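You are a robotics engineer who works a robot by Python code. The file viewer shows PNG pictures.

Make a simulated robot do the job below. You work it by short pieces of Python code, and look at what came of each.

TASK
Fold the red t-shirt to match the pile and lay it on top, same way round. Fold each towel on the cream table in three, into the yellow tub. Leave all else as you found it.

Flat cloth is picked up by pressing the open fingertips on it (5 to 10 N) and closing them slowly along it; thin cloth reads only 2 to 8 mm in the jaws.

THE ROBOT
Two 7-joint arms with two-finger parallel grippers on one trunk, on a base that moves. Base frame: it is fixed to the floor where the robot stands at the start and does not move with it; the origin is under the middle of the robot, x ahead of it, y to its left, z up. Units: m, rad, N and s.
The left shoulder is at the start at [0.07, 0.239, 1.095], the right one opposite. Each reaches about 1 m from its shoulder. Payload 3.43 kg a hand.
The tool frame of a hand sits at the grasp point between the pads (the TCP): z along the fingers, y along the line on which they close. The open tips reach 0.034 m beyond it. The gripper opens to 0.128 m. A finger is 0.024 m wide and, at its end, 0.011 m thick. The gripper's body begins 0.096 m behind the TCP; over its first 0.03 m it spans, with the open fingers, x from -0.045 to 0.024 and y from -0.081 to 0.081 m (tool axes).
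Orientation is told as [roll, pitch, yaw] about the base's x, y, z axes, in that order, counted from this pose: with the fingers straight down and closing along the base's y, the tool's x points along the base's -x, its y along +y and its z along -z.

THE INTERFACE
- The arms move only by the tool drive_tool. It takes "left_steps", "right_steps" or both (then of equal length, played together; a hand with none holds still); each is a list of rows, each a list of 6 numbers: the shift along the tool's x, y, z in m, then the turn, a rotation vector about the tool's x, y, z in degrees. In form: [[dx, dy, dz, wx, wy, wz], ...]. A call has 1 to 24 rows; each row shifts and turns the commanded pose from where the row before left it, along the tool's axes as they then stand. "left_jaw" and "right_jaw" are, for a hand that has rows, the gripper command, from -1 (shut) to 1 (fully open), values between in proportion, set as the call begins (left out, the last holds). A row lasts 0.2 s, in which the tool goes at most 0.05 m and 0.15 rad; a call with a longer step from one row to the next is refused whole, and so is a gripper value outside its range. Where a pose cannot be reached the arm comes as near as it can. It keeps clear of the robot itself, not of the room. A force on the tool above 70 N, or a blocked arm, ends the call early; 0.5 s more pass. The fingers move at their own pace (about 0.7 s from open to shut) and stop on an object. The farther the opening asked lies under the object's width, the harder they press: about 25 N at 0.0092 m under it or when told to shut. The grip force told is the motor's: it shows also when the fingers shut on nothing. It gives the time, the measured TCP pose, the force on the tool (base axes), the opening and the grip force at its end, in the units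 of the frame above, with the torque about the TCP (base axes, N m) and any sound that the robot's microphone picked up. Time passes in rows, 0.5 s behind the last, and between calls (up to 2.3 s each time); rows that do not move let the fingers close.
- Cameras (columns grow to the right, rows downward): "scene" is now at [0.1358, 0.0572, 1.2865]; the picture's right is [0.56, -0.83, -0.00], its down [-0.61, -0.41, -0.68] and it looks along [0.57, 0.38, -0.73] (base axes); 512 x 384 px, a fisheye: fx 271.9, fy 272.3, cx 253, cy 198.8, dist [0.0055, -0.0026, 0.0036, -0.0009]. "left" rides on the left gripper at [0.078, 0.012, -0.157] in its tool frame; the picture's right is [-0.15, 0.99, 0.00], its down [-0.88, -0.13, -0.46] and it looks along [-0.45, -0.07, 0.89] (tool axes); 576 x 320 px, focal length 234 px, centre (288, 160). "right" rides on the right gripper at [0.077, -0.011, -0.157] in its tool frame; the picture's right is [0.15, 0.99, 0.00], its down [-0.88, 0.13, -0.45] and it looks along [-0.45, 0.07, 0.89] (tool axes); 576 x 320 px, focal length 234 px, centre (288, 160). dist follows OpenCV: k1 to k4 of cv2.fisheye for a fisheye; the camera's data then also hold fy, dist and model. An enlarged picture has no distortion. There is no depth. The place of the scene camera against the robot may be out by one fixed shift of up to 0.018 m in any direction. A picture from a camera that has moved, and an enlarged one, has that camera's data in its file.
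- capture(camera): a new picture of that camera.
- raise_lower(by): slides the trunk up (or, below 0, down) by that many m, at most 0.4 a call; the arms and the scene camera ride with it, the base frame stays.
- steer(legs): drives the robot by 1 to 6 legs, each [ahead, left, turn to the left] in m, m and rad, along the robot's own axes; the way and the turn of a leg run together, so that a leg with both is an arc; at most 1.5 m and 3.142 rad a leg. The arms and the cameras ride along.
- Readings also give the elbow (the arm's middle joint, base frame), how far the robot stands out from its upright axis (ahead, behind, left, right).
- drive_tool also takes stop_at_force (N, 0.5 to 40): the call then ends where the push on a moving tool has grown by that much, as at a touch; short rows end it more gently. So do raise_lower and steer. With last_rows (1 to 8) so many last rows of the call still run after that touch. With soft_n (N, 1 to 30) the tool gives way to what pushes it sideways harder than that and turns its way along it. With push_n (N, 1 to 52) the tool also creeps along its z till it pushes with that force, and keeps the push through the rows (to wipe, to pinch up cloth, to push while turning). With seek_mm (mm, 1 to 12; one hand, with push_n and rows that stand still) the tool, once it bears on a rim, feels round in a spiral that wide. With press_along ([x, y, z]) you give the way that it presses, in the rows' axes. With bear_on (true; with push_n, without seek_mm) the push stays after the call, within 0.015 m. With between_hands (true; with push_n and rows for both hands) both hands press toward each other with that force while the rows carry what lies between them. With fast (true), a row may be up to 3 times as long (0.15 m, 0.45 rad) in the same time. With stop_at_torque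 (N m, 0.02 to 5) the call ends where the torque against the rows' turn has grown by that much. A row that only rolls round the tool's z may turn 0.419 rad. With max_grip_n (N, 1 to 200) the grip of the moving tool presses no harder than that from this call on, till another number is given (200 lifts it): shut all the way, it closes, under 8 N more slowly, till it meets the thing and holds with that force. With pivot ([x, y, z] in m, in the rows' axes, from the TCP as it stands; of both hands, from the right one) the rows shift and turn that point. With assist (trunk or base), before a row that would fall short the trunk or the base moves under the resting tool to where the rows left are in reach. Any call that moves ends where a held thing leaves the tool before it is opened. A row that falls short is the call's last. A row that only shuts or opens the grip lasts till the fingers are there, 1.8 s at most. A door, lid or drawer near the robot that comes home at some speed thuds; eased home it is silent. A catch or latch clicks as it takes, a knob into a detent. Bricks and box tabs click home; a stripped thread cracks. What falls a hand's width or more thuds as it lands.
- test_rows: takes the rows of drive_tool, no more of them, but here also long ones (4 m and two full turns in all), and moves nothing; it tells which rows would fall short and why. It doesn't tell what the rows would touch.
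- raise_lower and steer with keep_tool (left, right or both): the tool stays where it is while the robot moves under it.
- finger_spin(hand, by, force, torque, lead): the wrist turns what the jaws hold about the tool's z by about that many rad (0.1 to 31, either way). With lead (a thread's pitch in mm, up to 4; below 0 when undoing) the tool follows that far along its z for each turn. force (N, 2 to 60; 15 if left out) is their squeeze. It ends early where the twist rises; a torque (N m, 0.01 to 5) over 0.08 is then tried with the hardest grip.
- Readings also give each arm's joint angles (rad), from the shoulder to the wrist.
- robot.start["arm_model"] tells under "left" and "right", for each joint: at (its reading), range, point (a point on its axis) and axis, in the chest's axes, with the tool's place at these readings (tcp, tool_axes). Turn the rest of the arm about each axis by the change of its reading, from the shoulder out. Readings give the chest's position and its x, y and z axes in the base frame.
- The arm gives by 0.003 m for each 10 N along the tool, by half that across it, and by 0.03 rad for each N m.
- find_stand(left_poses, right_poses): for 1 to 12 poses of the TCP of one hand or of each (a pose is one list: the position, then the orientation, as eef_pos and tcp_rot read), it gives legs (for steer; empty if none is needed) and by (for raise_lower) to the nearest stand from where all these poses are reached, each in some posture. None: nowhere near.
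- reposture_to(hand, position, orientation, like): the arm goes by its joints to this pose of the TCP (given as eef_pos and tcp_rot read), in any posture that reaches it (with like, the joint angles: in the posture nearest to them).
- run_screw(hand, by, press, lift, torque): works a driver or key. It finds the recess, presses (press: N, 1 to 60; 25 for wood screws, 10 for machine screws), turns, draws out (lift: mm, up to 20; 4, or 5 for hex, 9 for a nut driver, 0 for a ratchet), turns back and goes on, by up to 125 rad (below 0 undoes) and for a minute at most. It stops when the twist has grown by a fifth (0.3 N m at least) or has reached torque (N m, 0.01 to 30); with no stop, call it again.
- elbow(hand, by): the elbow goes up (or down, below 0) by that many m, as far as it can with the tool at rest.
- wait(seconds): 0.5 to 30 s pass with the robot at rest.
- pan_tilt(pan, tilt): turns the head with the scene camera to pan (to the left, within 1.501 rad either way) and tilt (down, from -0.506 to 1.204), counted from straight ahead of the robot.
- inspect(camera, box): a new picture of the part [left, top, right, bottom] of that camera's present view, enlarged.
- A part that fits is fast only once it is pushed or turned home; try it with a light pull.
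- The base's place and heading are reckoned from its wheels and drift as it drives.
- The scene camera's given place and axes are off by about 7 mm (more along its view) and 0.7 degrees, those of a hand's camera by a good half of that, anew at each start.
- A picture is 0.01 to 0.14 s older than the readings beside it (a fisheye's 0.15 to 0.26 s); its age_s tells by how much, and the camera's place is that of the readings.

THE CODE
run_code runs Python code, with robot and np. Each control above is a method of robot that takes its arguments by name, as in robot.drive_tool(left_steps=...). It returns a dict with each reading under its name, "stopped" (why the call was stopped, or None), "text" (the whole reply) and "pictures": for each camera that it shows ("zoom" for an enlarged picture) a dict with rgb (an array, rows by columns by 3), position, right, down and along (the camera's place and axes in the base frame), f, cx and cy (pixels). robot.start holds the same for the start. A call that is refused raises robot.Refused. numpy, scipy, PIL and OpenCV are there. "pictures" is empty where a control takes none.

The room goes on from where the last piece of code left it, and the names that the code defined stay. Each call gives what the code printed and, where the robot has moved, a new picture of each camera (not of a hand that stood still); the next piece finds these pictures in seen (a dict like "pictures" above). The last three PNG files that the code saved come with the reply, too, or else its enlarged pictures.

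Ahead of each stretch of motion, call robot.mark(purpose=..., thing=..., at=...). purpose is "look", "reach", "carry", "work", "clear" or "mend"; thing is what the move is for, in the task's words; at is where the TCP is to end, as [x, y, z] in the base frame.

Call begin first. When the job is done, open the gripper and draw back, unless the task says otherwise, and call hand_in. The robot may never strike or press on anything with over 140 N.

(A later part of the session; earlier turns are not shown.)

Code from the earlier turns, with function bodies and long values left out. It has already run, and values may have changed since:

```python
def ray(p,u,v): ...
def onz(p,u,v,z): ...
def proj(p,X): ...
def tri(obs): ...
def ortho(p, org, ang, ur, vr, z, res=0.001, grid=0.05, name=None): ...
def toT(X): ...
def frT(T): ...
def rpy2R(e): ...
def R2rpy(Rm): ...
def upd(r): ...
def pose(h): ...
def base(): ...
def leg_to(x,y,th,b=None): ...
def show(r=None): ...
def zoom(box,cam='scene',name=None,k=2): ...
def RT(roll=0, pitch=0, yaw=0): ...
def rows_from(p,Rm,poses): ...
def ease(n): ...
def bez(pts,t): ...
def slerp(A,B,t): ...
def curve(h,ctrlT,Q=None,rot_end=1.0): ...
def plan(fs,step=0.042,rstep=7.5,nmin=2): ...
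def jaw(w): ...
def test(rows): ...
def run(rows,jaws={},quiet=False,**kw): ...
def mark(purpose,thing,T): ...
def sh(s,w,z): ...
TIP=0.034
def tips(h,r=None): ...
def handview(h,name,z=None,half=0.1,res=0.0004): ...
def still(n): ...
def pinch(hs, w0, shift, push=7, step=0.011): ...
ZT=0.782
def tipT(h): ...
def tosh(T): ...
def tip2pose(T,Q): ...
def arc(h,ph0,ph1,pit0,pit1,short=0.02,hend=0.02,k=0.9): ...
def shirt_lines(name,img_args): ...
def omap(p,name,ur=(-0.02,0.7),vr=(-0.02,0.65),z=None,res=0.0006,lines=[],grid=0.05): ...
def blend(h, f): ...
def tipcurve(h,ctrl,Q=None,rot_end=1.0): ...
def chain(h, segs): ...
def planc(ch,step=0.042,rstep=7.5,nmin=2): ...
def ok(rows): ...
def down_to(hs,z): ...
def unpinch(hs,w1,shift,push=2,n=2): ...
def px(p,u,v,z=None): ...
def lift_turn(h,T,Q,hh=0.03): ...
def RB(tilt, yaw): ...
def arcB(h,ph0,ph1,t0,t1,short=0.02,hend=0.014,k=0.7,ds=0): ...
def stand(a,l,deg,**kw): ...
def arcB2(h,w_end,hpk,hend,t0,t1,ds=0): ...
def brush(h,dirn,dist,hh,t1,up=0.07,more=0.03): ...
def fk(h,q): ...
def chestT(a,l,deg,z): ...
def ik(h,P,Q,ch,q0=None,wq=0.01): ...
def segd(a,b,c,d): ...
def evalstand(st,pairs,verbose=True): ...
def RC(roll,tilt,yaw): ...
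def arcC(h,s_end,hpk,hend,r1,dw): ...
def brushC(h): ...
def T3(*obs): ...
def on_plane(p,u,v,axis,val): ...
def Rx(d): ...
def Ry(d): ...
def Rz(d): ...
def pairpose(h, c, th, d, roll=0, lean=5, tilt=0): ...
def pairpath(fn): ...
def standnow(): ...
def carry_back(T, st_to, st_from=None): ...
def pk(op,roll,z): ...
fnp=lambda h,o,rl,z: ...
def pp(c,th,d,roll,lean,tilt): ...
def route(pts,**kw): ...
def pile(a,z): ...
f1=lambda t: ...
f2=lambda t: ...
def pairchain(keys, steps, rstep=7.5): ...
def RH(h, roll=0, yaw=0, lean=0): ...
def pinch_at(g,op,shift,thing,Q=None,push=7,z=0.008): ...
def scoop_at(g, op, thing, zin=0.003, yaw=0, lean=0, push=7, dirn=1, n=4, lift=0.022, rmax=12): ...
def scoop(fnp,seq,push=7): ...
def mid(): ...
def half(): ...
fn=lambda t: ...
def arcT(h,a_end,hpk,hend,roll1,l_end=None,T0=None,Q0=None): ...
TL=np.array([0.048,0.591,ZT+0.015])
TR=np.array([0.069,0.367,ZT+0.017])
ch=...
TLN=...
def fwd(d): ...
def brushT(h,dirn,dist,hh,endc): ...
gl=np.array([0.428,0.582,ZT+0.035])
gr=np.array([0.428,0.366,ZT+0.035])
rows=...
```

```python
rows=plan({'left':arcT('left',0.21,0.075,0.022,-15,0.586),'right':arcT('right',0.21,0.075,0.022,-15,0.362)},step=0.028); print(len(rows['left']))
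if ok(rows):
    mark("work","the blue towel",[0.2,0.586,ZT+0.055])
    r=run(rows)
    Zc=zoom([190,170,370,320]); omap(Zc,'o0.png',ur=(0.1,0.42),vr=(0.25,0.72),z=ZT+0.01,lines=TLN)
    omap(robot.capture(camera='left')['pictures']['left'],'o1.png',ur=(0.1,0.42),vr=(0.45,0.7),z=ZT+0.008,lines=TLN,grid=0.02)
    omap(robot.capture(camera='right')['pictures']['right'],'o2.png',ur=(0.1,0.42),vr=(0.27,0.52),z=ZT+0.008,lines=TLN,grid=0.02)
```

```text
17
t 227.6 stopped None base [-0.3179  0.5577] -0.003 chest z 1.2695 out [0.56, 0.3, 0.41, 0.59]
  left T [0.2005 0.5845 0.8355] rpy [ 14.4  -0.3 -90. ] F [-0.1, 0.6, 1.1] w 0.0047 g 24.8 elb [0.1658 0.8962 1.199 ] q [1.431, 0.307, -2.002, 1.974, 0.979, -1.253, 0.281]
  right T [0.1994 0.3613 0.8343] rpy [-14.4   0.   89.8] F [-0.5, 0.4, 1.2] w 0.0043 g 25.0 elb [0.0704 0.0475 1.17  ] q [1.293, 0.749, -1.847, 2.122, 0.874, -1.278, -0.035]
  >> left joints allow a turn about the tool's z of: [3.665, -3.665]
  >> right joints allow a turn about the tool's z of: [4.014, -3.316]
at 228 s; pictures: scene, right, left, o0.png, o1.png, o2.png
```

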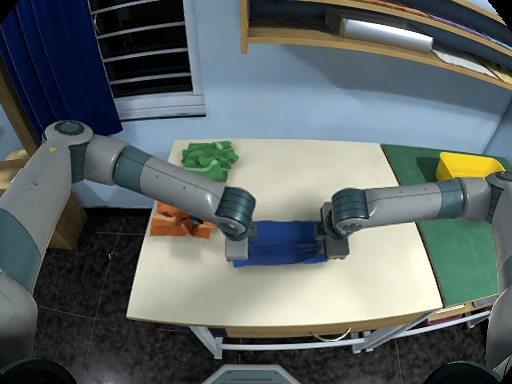

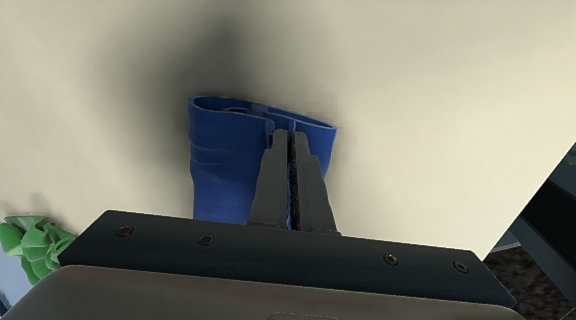

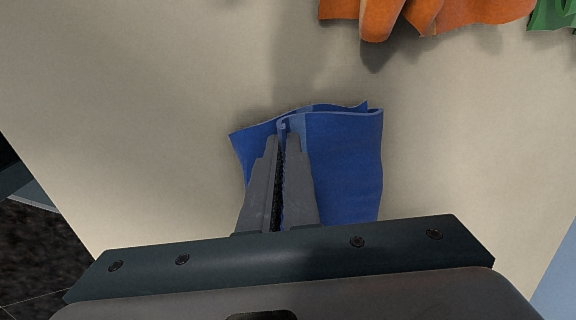

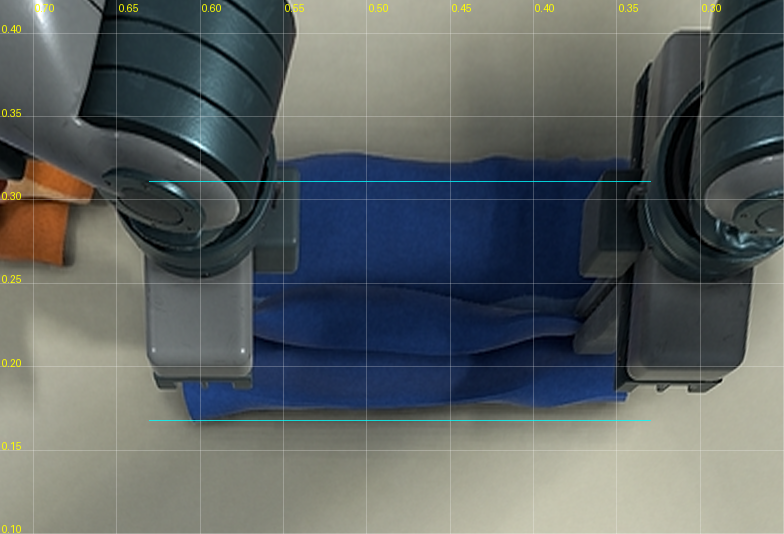

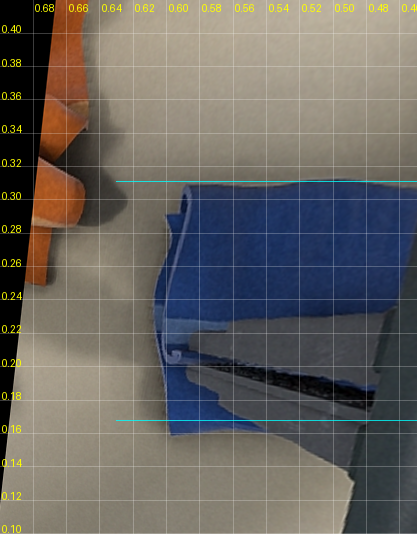

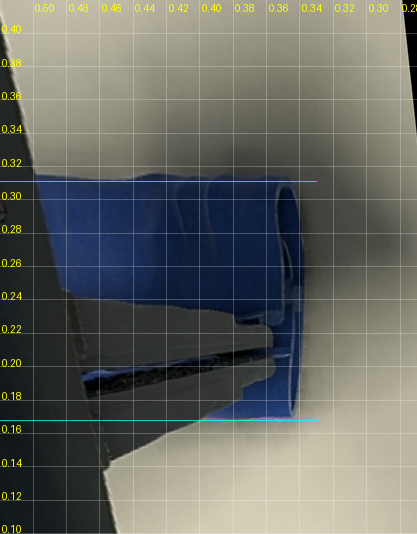

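```python
gl=np.array([0.165,0.566,ZT+0.05]); gr=np.array([0.168,0.386,ZT+0.05])
rows=planc({'left':brushT('left',-1,0.05,0.016,[gl+[-0.03,0.01,0.005],gl]),'right':brushT('right',-1,0.05,0.016,[gr+[-0.03,-0.01,0.005],gr])},step=[0.008,0.014,0.025])
print(len(rows['left']))
if ok(rows):
    mark("clear","the blue towel",gl+[0,0,TIP])
    r=run(rows,{'left':0.028,'right':0.028})
    Zc=zoom([190,170,370,320],name='zc.png')
    omap(robot.capture(camera='left')['pictures']['left'],'o1.png',ur=(0.1,0.42),vr=(0.4,0.7),z=ZT+0.012,res=0.0005,lines=TLN,grid=0.02)
    omap(robot.capture(camera='right')['pictures']['right'],'o2.png',ur=(0.1,0.42),vr=(0.27,0.57),z=ZT+0.012,res=0.0005,lines=TLN,grid=0.02)
```

```text
8
t 230.6 stopped None base [-0.3179  0.5577] -0.003 chest z 1.2704 out [0.57, 0.3, 0.4, 0.56]
  left T [0.1654 0.5669 0.865 ] rpy [  0.1   0.3 -90. ] F [-0.2, -0.3, 0.0] w 0.0276 g 0.1 elb [0.1714 0.8848 1.217 ] q [1.47, 0.281, -1.929, 1.927, 1.33, -1.255, 0.136]
  right T [0.1678 0.386  0.8665] rpy [ 0.1 -0.3 90.1] F [-0.2, -0.3, 0.0] w 0.0282 g 0.0 elb [0.0905 0.066  1.19  ] q [1.358, 0.695, -1.792, 2.086, 1.243, -1.342, -0.131]
  >> left joints allow a turn about the tool's z of: [3.142, -2.967]
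  >> right joints allow a turn about the tool's z of: [3.491, -2.967]
at 231 s; pictures: scene, right, left, zc.png, o1.png, o2.png
```

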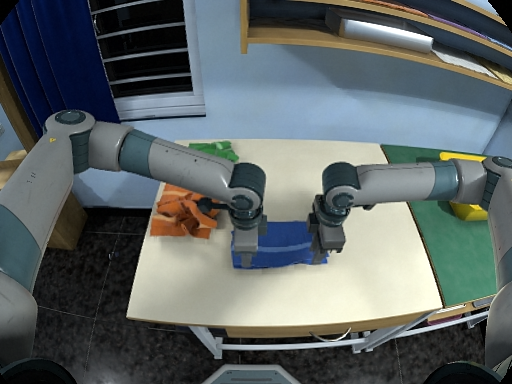

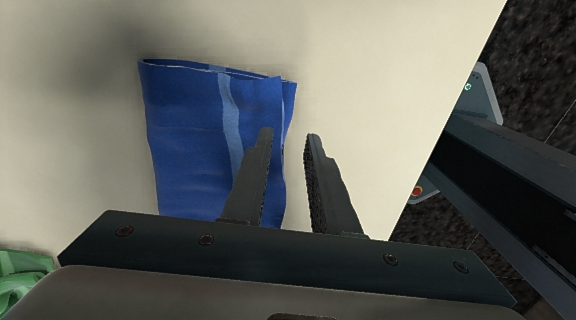

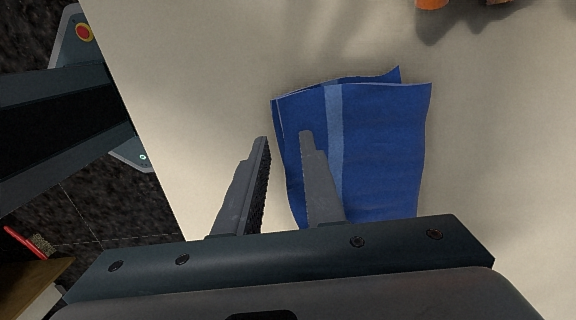

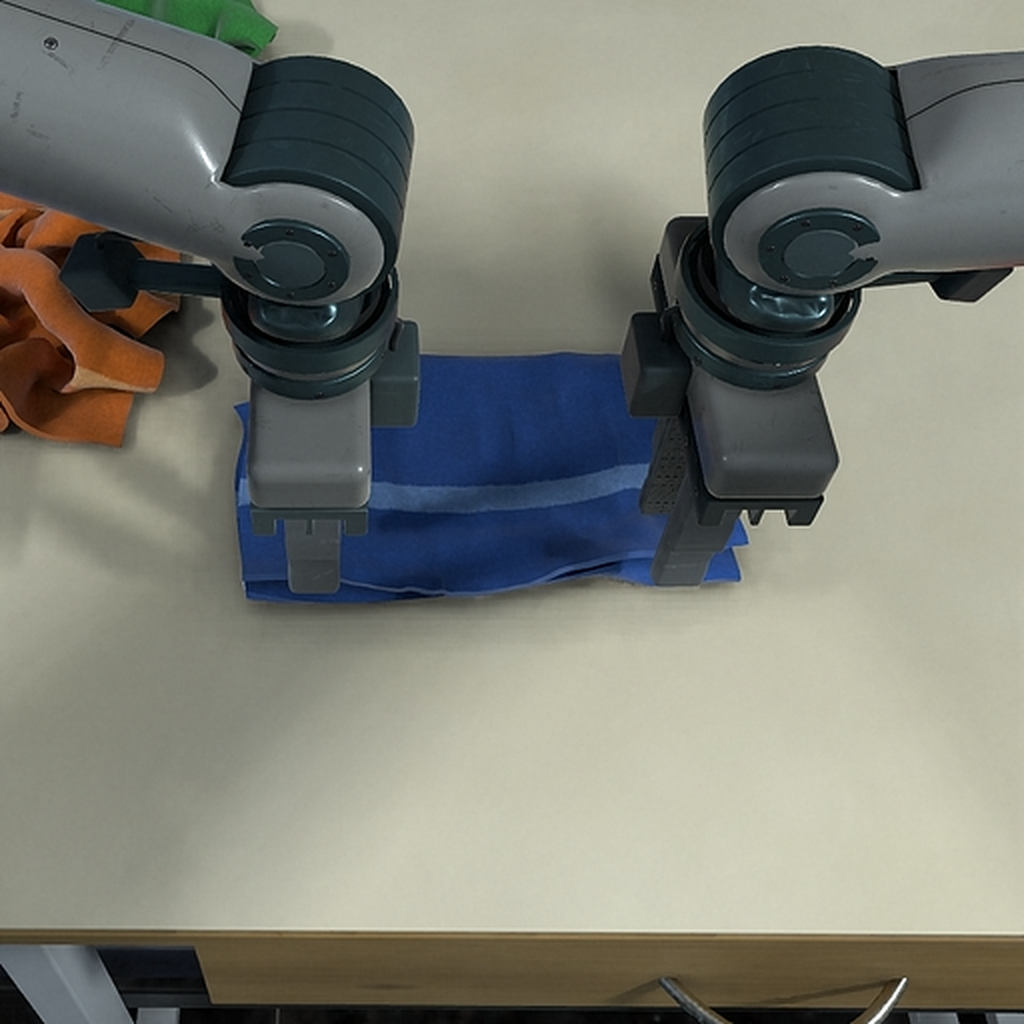

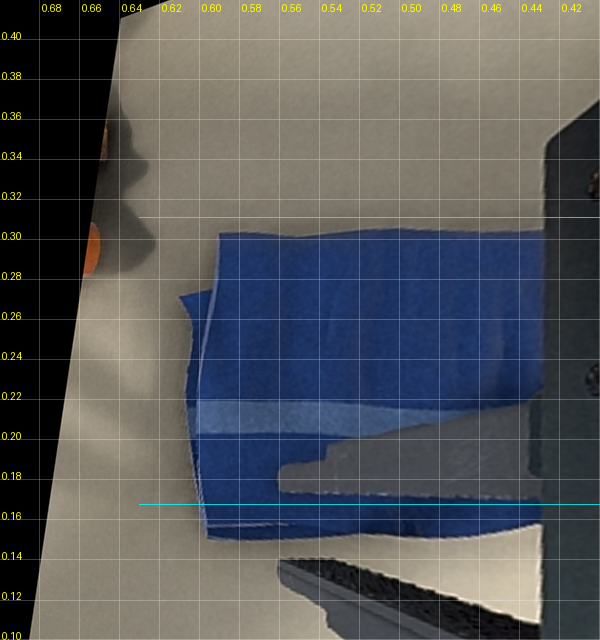

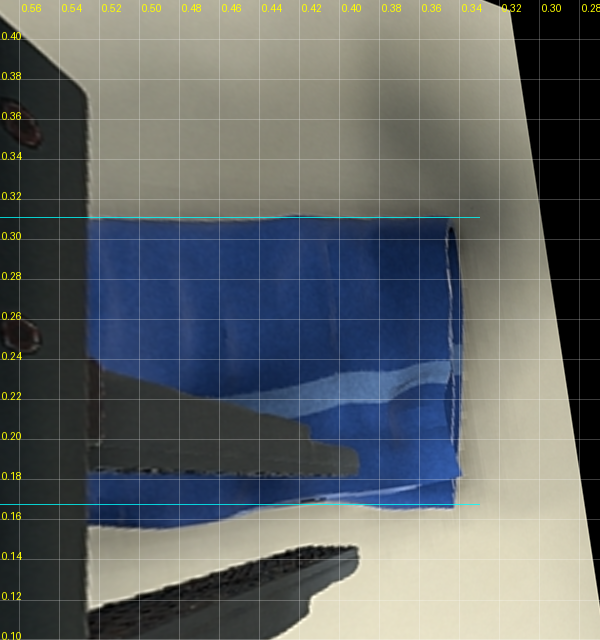

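```python
r=scoop_at({'left':[0.202,0.556],'right':[0.212,0.394]},0.055,"the blue towel",zin=0.0062,dirn=1,rmax=14,n=5)
zl=zoom([200,60,380,240],'left','zl.png'); zr=zoom([200,60,380,240],'right','zr.png')
```

```text
touch [('left', 4.6, [0.0025, 0.0089]), ('right', 3.6, [0.0085, 0.0019])]
[('left', 0.044, 5.2, [0.0023, 0.0083]), ('right', 0.0437, 4.8, [0.0079, 0.0016])]
[('left', 0.0335, 5.5, [0.0021, 0.0082]), ('right', 0.0335, 5.5, [0.0082, 0.0021])]
[('left', 0.0242, 5.3, [0.0023, 0.0085]), ('right', 0.0236, 5.7, [0.0082, 0.0022])]
[('left', 0.0177, 5.4, [0.0019, 0.0089]), ('right', 0.0146, 5.7, [0.0087, 0.0025])]
[('left', 0.0124, 6.9, [0.0035, 0.009]), ('right', 0.0087, 5.4, [0.0081, 0.0033])]
t 238.1 stopped None base [-0.3179  0.5577] -0.003 chest z 1.2691 out [0.56, 0.3, 0.38, 0.56]
  left T [0.1863 0.5558 0.8213] rpy [ 13.6   0.1 -90.1] F [-6.1, -2.1, 6.9] w 0.0124 g 22.7 elb [0.1703 0.863  1.188 ] q [1.41, 0.227, -2.016, 1.929, 0.99, -1.253, 0.319]
  right T [0.1973 0.3955 0.8207] rpy [-14.1  -0.2  90.1] F [-5.7, -0.4, 5.4] w 0.0087 g 21.1 elb [0.089  0.0771 1.155 ] q [1.269, 0.663, -1.85, 2.082, 0.864, -1.29, 0.01]
  >> left joints allow a turn about the tool's z of: [3.665, -3.84]
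  >> right joints allow a turn about the tool's z of: [4.014, -3.491]
at 238 s; pictures: scene, right, left, zl.png, zr.png
```

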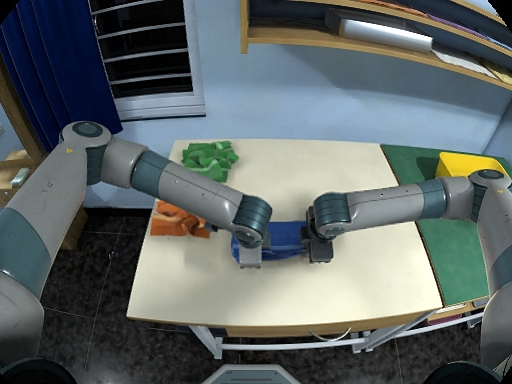

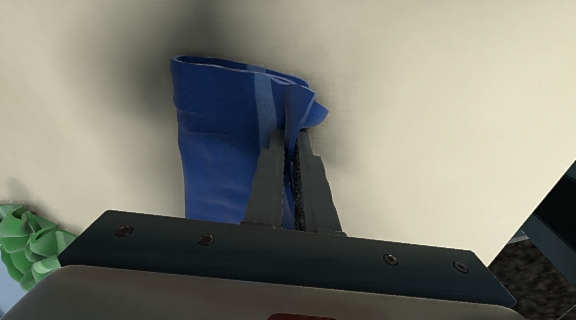

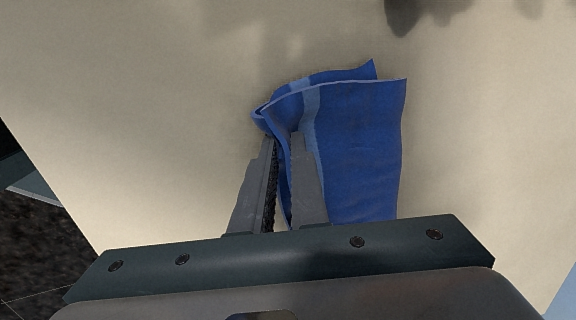

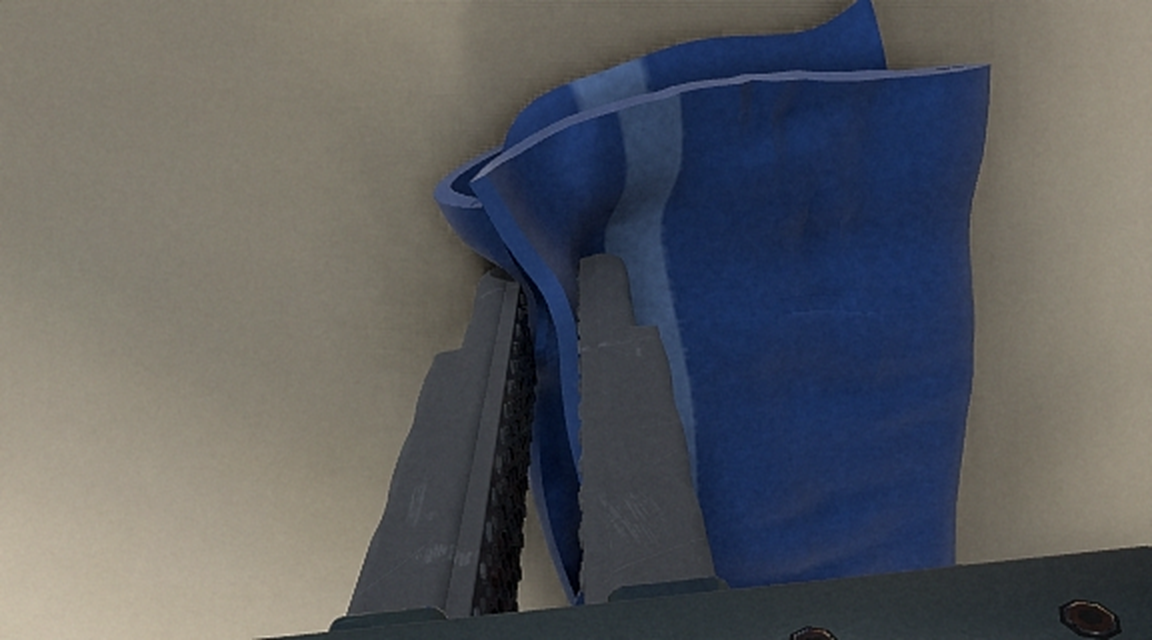

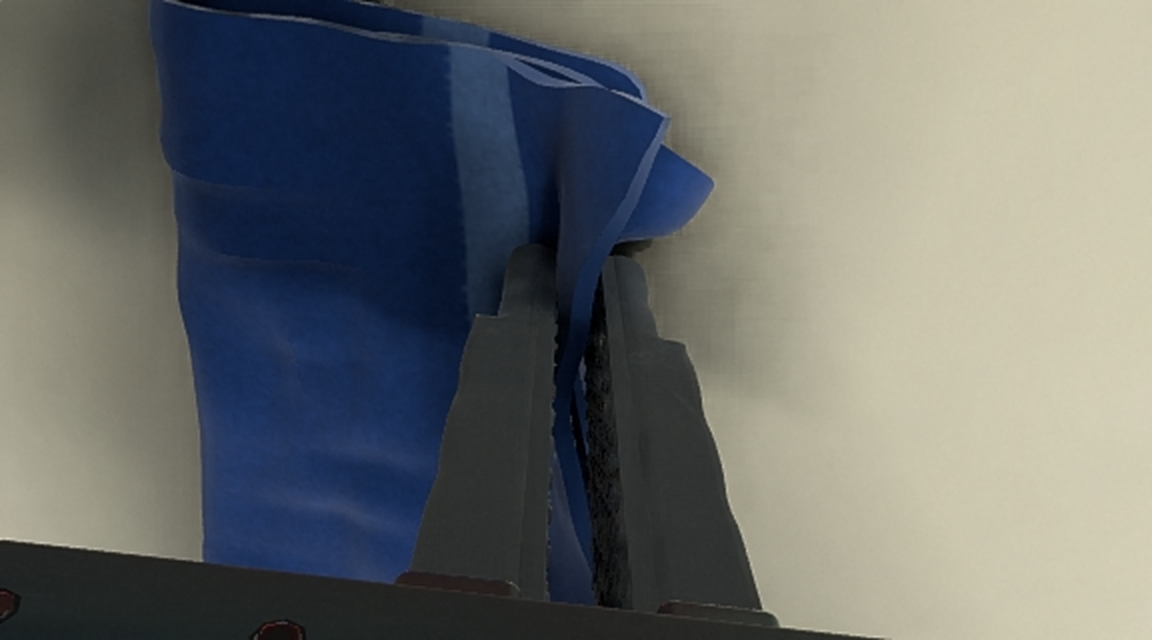

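```python
STTUB=(-0.32,-0.25,-10); TUBL=-0.41
c0=mid(); d0=half(); v=tipT('left')-tipT('right'); th0=np.degrees(np.arctan2(v[1],v[0]))
c1=carry_back([0.42,TUBL,1.03],STTUB); th1=th0+10+standnow()[2]; print(c1,th0,th1)
fn=lambda t:(bez([c0,c0+[0.01,0,0.07],c0+[0.08,0,0.13],(c0+c1)/2+[0,0,0.1],c1],t),th0+(th1-th0)*t**2,d0+0.001*t,-14-6*t,0,0)
rows=plan(pairpath(fn),step=0.032); print(len(rows['left']))
if ok(rows):
    mark("carry","the blue towel",[0.41,TUBL+0.08,1.06])
    r=run(rows)
    Zc=zoom([190,70,340,220],name='zc.png')
```

```text
[0.4385 0.5264 1.03  ] 94.02549738548407 103.85361004694482
15
t 241.8 stopped None base [-0.3179  0.5577] -0.003 chest z 1.2688 out [0.8, 0.3, 0.4, 0.47]
  left T [0.4089 0.6038 1.062 ] rpy [ 20.5  -0.3 -75.9] F [-0.4, 0.4, 0.1] w 0.0087 g 25.2 elb [0.1685 0.8826 1.338 ] q [1.752, 0.281, -1.806, 1.506, 1.391, -1.358, -0.059]
  right T [0.4492 0.4453 1.0603] rpy [-20.2   0.6 103.5] F [-0.2, 0.5, 0.0] w 0.0084 g 20.1 elb [0.1525 0.1642 1.294 ] q [1.639, 0.436, -1.639, 1.44, 1.375, -1.293, -0.773]
  >> left joints allow a turn about the tool's z of: [2.793, -3.142]
  >> right joints allow a turn about the tool's z of: [3.84, -2.094]
at 242 s; pictures: scene, right, left, zc.png
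```

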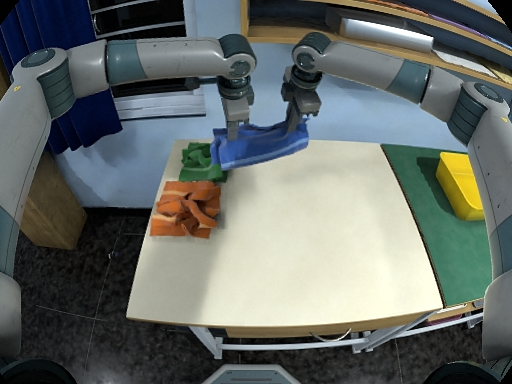

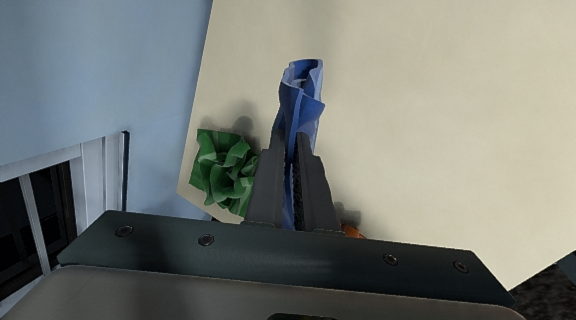

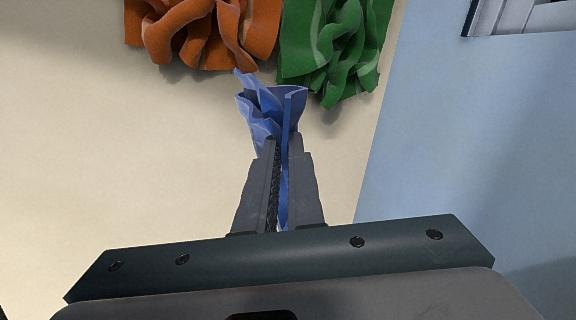

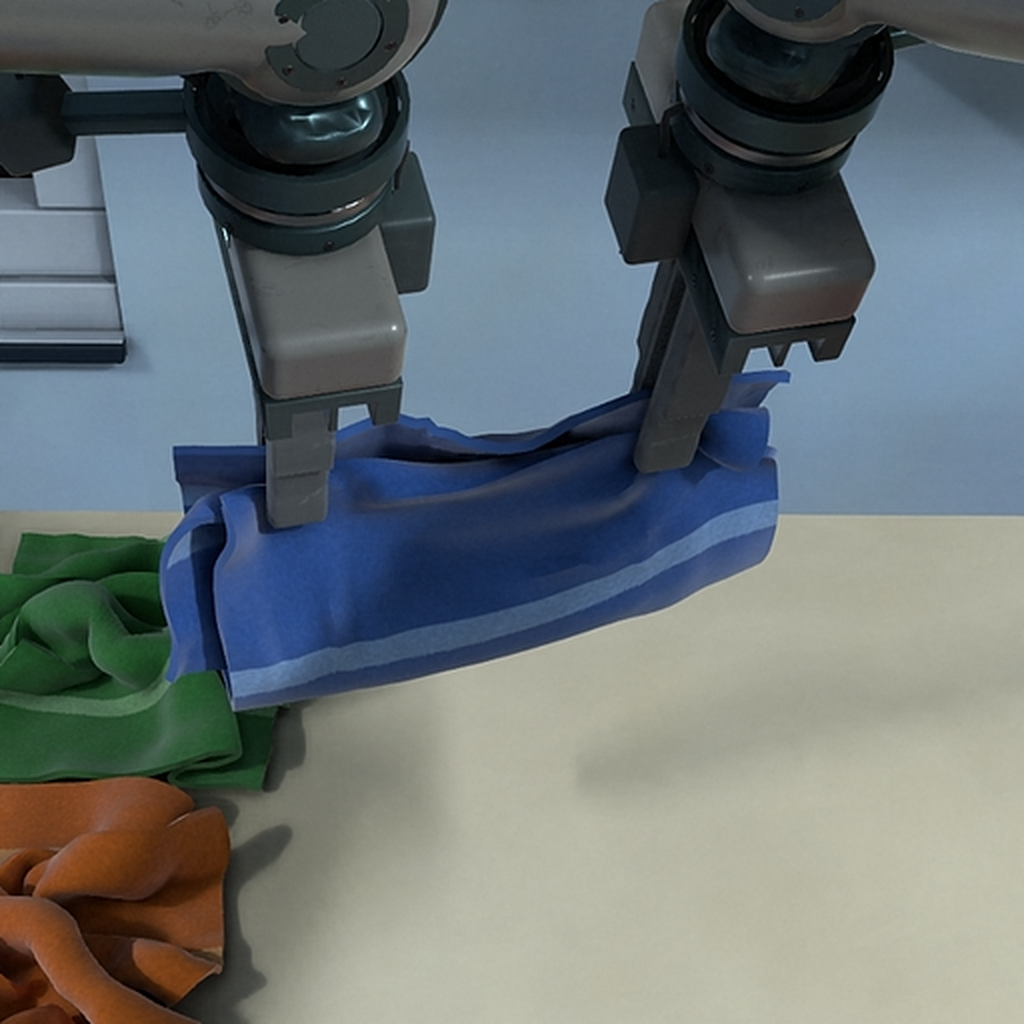

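```python
mark("carry","the blue towel",[0.41,TUBL+0.08,1.06])
r=route([(-0.33,0.15,-5),STTUB])
ZTB=zoom([180,130,350,270],name='zc.png')
omap(ZTB,'o0.png',ur=(0.25,0.7),vr=(-0.68,-0.14),res=0.0006,z=0.885)
omap(seen['right'],'o1.png',ur=(0.25,0.7),vr=(-0.68,-0.14),res=0.0006,z=0.885)
```

```text
t 247.2 stopped None base [-0.323  -0.2597] -0.189 chest z 1.2688 out [0.8, 0.3, 0.4, 0.47]
  left T [ 0.4006 -0.3475  1.0616] rpy [ 20.4  -0.1 -86.5] F [0.4, 0.5, 0.2] w 0.0087 g 24.8 elb [ 0.215  -0.0304  1.337 ] q [1.751, 0.278, -1.806, 1.501, 1.395, -1.361, -0.065]
  right T [ 0.4113 -0.5111  1.0598] rpy [-20.1   0.5  93.3] F [-0.3, 0.7, -0.4] w 0.0084 g 20.1 elb [ 0.0692 -0.733   1.294 ] q [1.637, 0.438, -1.637, 1.438, 1.377, -1.292, -0.78]
at 247 s; pictures: scene, right, left, zc.png, o0.png, o1.png
```

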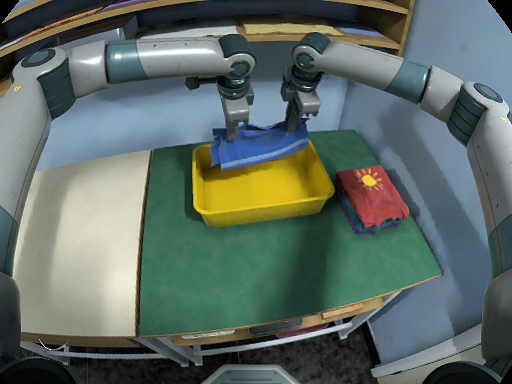

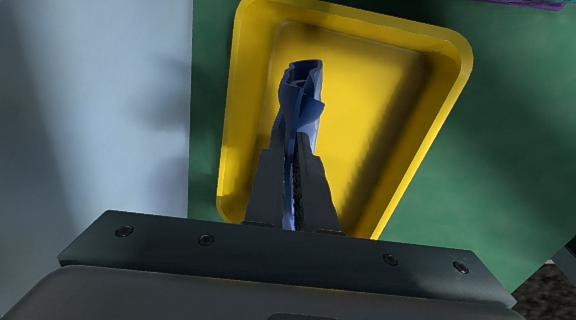

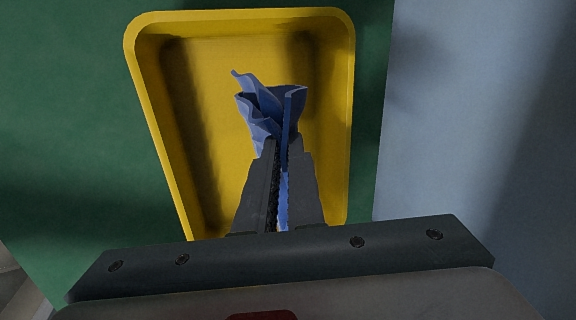

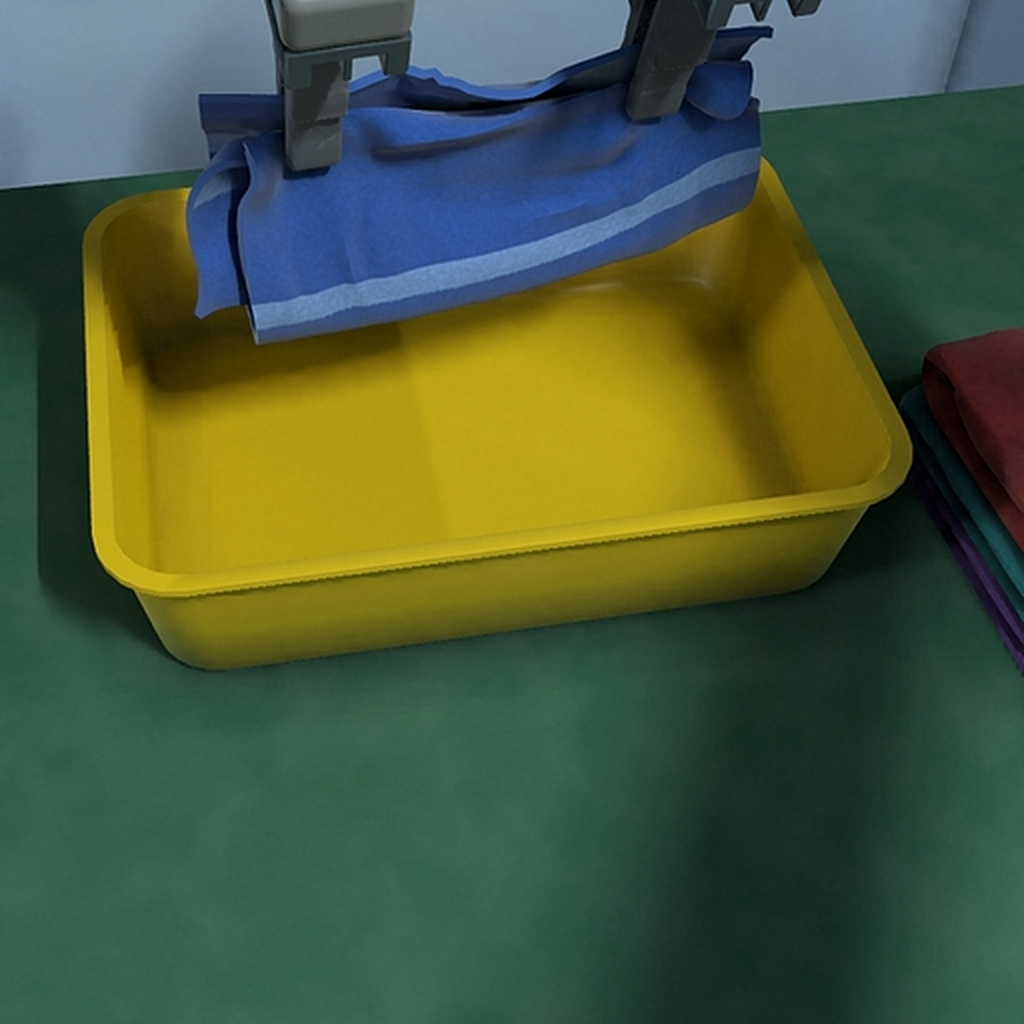

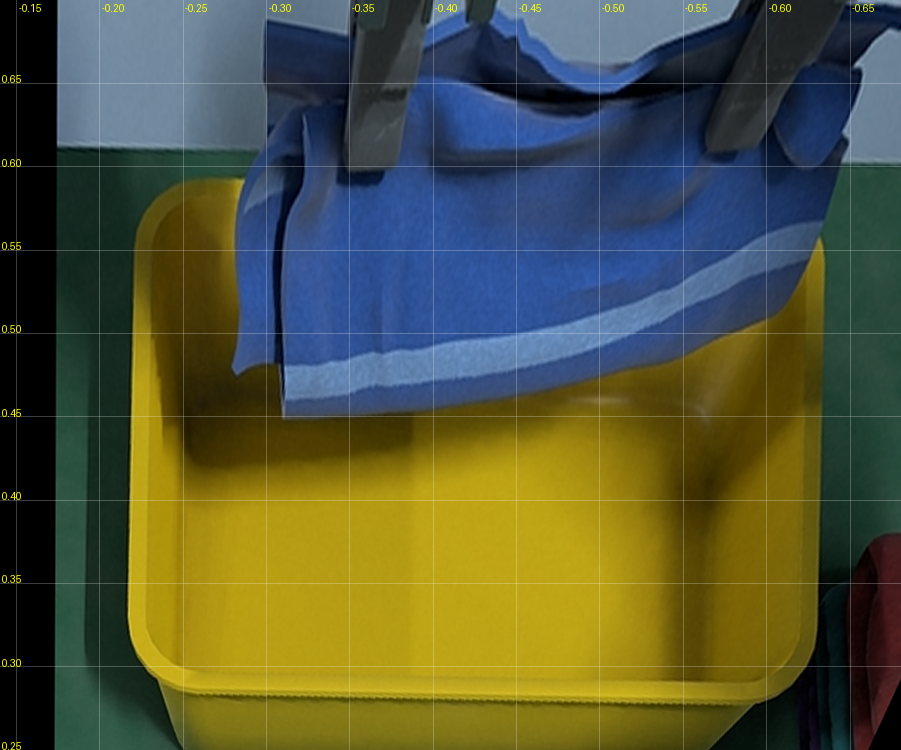

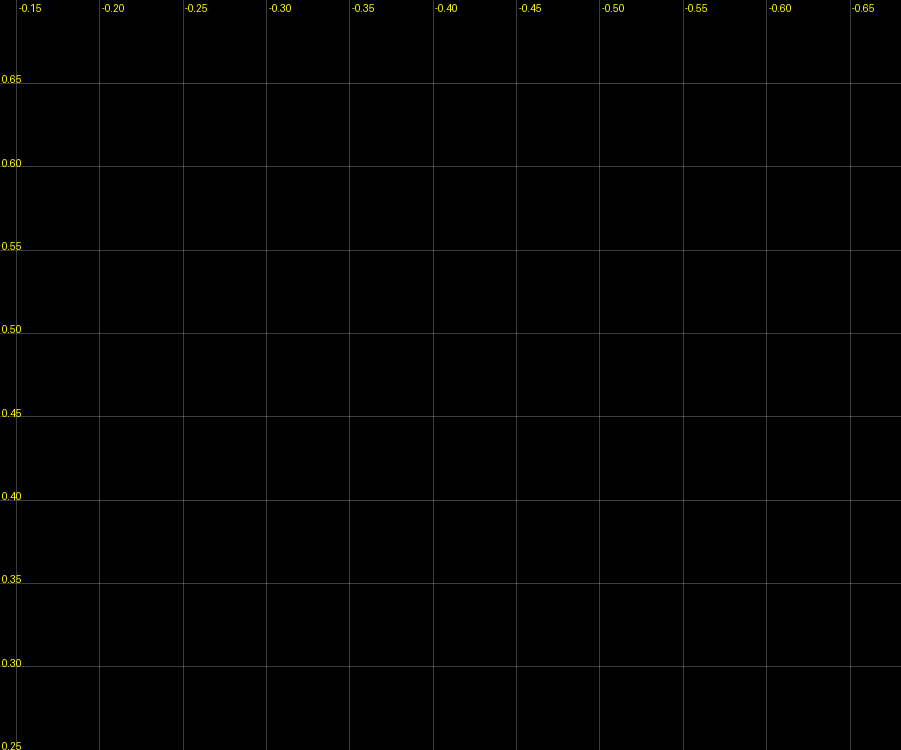

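```python
PL=seen['left']; PR=seen['right']
print('rim FL',T3((ZTB,110/2,572/2),(PL,128,24)),'rim BL',T3((ZTB,97/2,215/2),(PL,349,13)),'rim FR',T3((ZTB,907/2,478/2),(PR,468,44)))
print('towel bottom L',T3((ZTB,256/2,343/2),(PL,237,94)),T3((ZTB,197/2,317/2),(PL,232,71)),'R',T3((ZTB,750/2,205/2),(PR,320,61)))
omap(PL,'o0.png',ur=(0.25,0.65),vr=(-0.68,-0.14),res=0.0006,z=0.885)
omap(PR,'o1.png',ur=(0.25,0.65),vr=(-0.68,-0.14),res=0.0006,z=0.885)
omap(PL,'o2.png',ur=(0.25,0.65),vr=(-0.68,-0.14),res=0.0006,z=0.786)
```

```text
rim FL (array([ 0.2946, -0.2317,  0.8966]), [0.006, 0.006]) rim BL (array([ 0.5551, -0.2361,  0.9006]), [0.0042, 0.0042]) rim FR (array([ 0.2913, -0.62  ,  0.884 ]), [0.0018, 0.0018])
towel bottom L (array([ 0.385 , -0.3112,  0.9453]), [0.0035, 0.0035]) (array([ 0.3812, -0.2855,  0.9694]), [0.0038, 0.0038]) R (array([ 0.4292, -0.5727,  0.9541]), [0.0019, 0.0019])
at 247 s; pictures: o0.png, o1.png, o2.png
```

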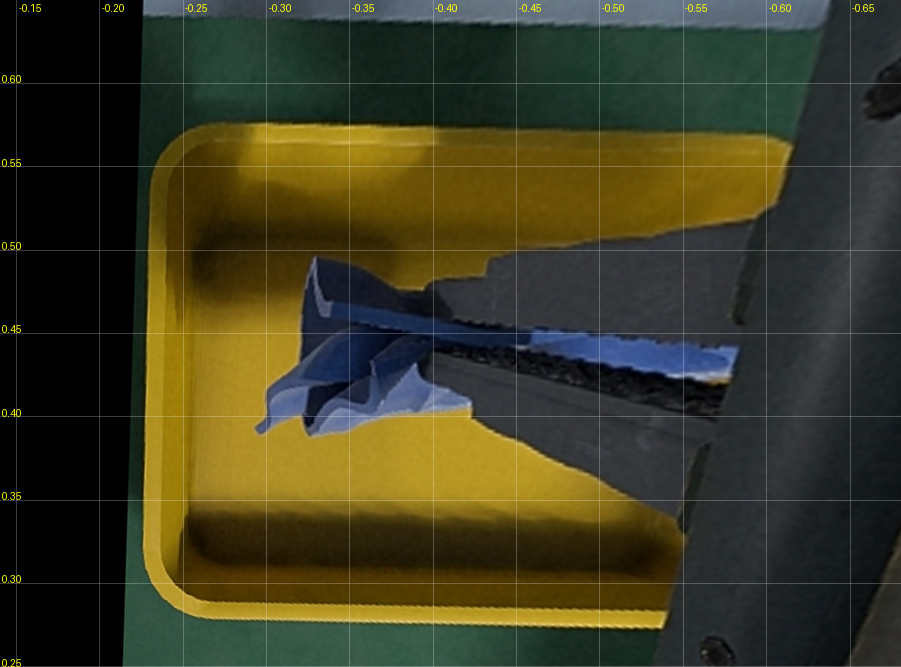

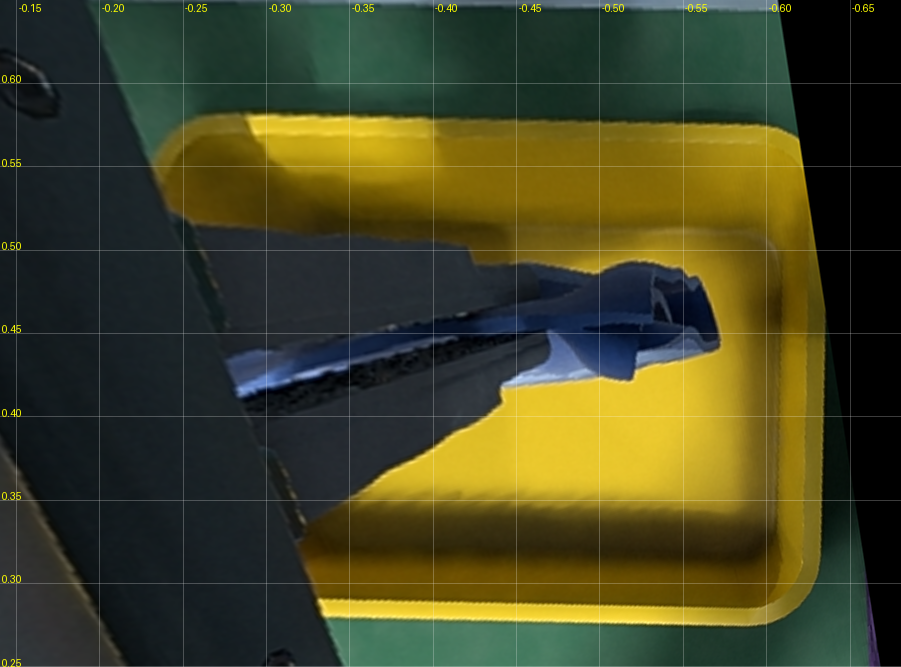

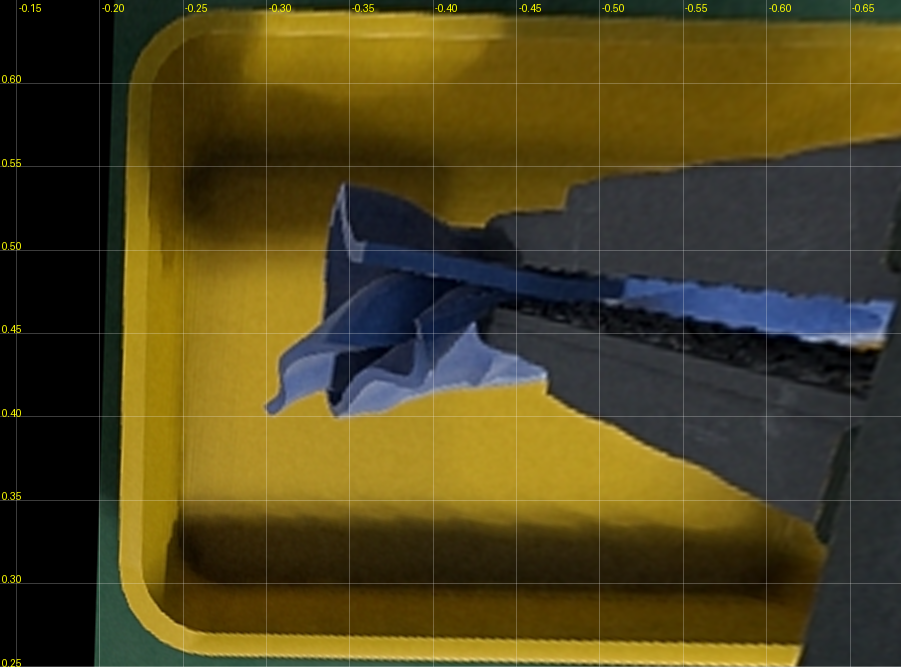

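```python
TUBL=-0.43
c0=mid(); d0=half(); v=tipT('left')-tipT('right'); th0=np.degrees(np.arctan2(v[1],v[0]))
keys=[(c0,th0,d0,-20,0,0),([[0.49,TUBL,1.01],[0.52,TUBL,0.93],[0.505,TUBL,0.885]],92,d0,-28,0,0),([[0.47,TUBL,0.845],[0.41,TUBL,0.807]],92,d0,-15,0,0)]
rows=pairchain(keys,[0.03,0.02]); print(len(rows['left']))
if ok(rows):
    mark("carry","the blue towel",[0.40,TUBL+0.08,0.84])
    r=run(rows)
    zl=zoom([190,20,480,220],'left','zl.png'); zr=zoom([100,20,390,220],'right','zr.png')
```

```text
17
t 251.7 stopped None base [-0.3231 -0.2596] -0.189 chest z 1.2691 out [0.8, 0.3, 0.38, 0.44]
  left T [ 0.3984 -0.3475  0.8402] rpy [ 15.    0.  -88.1] F [0.3, 0.1, 1.1] w 0.0087 g 25.0 elb [ 0.2142 -0.0576  1.197 ] q [1.424, 0.213, -1.894, 1.285, 1.244, -1.141, -0.134]
  right T [ 0.4041 -0.5117  0.8402] rpy [-14.8   0.   92.1] F [-0.2, 1.2, 0.5] w 0.0077 g 19.8 elb [ 0.0751 -0.7001  1.173 ] q [1.347, 0.354, -1.728, 1.223, 1.26, -1.082, -0.819]
  >> left joints allow a turn about the tool's z of: [2.793, -4.014]
  >> right joints allow a turn about the tool's z of: [4.014, -2.094]
at 252 s; pictures: scene, right, left, zl.png, zr.png
```

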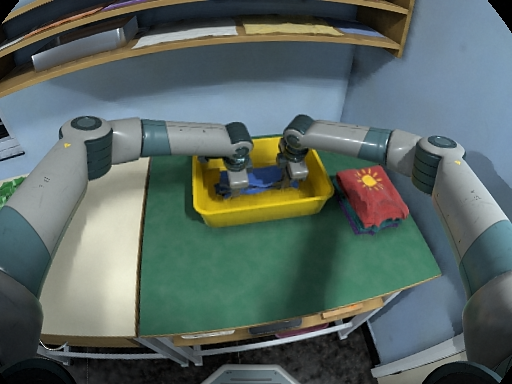

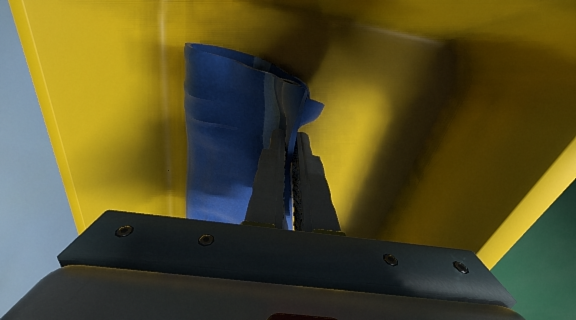

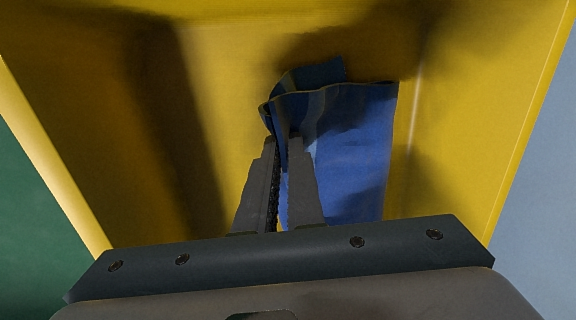

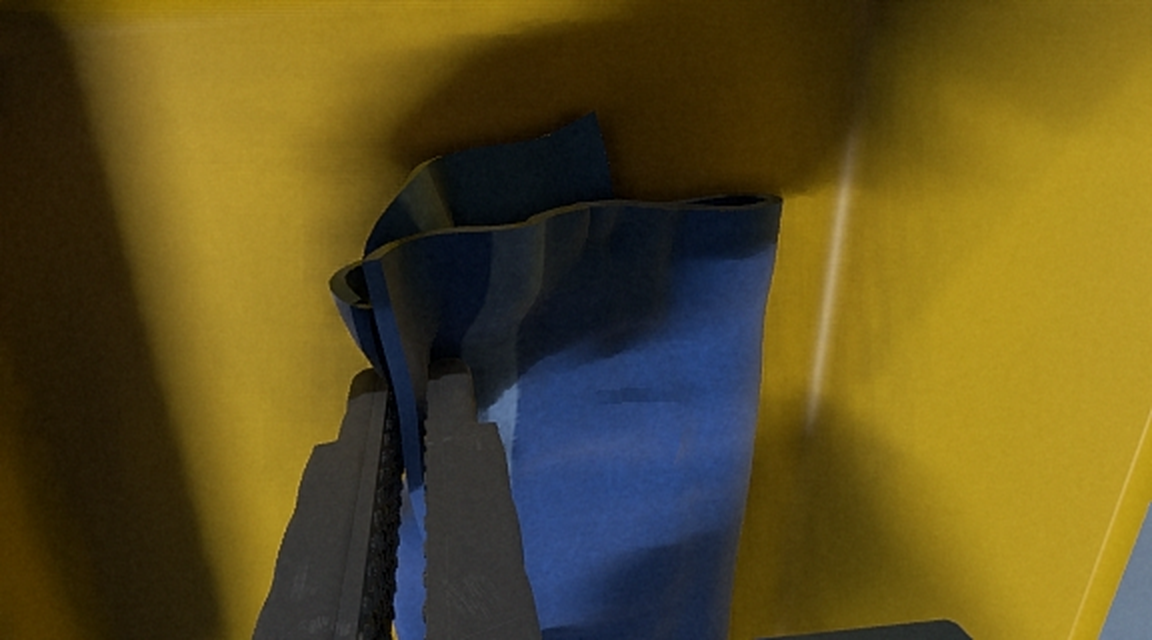

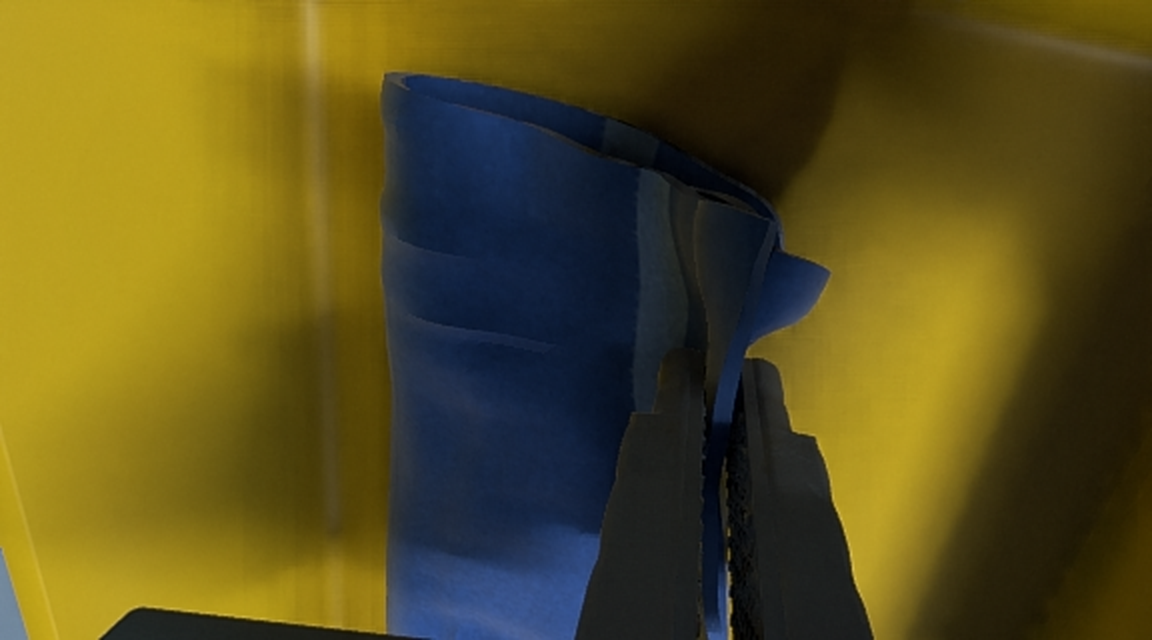

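```python
def tub_release(zb,a0=0.41,l=None,th=92):
    l=TUBL if l is None else l
    c0=mid(); d0=half()
    keys=[(c0,th,d0,-15,0,0),(np.array([a0-0.012,l,c0[2]]),th,d0,-10,0,0),(np.array([a0-0.052,l,zb]),th,d0,0,0,0),([[a0-0.06,l,zb+0.03],[a0-0.05,l,0.95]],th,d0+0.01,0,0,0)]
    return pairchain(keys,[0.006,0.012,0.04])
rows=tub_release(0.803); print(len(rows['left']))
if ok(rows):
    mark("clear","the blue towel",[0.36,TUBL+0.09,0.98])
    r=run(rows,{'left':0.032,'right':0.032})
    pl=robot.capture(camera='left')['pictures']['left']; pr=robot.capture(camera='right')['pictures']['right']
    omap(pl,'o0.png',ur=(0.28,0.6),vr=(-0.64,-0.22),res=0.0005,z=0.798,grid=0.02)
    omap(pr,'o1.png',ur=(0.28,0.6),vr=(-0.64,-0.22),res=0.0005,z=0.798,grid=0.02)
    Zc=zoom([190,130,340,250],name='zc.png')
```

```text
12
t 255.1 stopped None base [-0.3231 -0.2596] -0.189 chest z 1.2661 out [0.79, 0.3, 0.41, 0.45]
  left T [ 0.3568 -0.3381  0.9844] rpy [  0.1   0.1 -87.9] F [-0.2, 0.2, 0.1] w 0.0316 g 0.0 elb [ 0.2207 -0.0292  1.277 ] q [1.611, 0.283, -1.758, 1.377, 1.637, -1.403, -0.264]
  right T [ 0.3622 -0.523   0.9844] rpy [ 0.   0.  92.1] F [-0.5, 0.3, 0.1] w 0.0319 g 0.1 elb [ 0.0798 -0.7144  1.254 ] q [1.546, 0.389, -1.648, 1.281, 1.569, -1.48, -0.899]
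  >> left joints allow a turn about the tool's z of: [2.618, -3.316]
  >> right joints allow a turn about the tool's z of: [3.84, -2.094]
at 255 s; pictures: scene, right, left, o0.png, o1.png, zc.png
```

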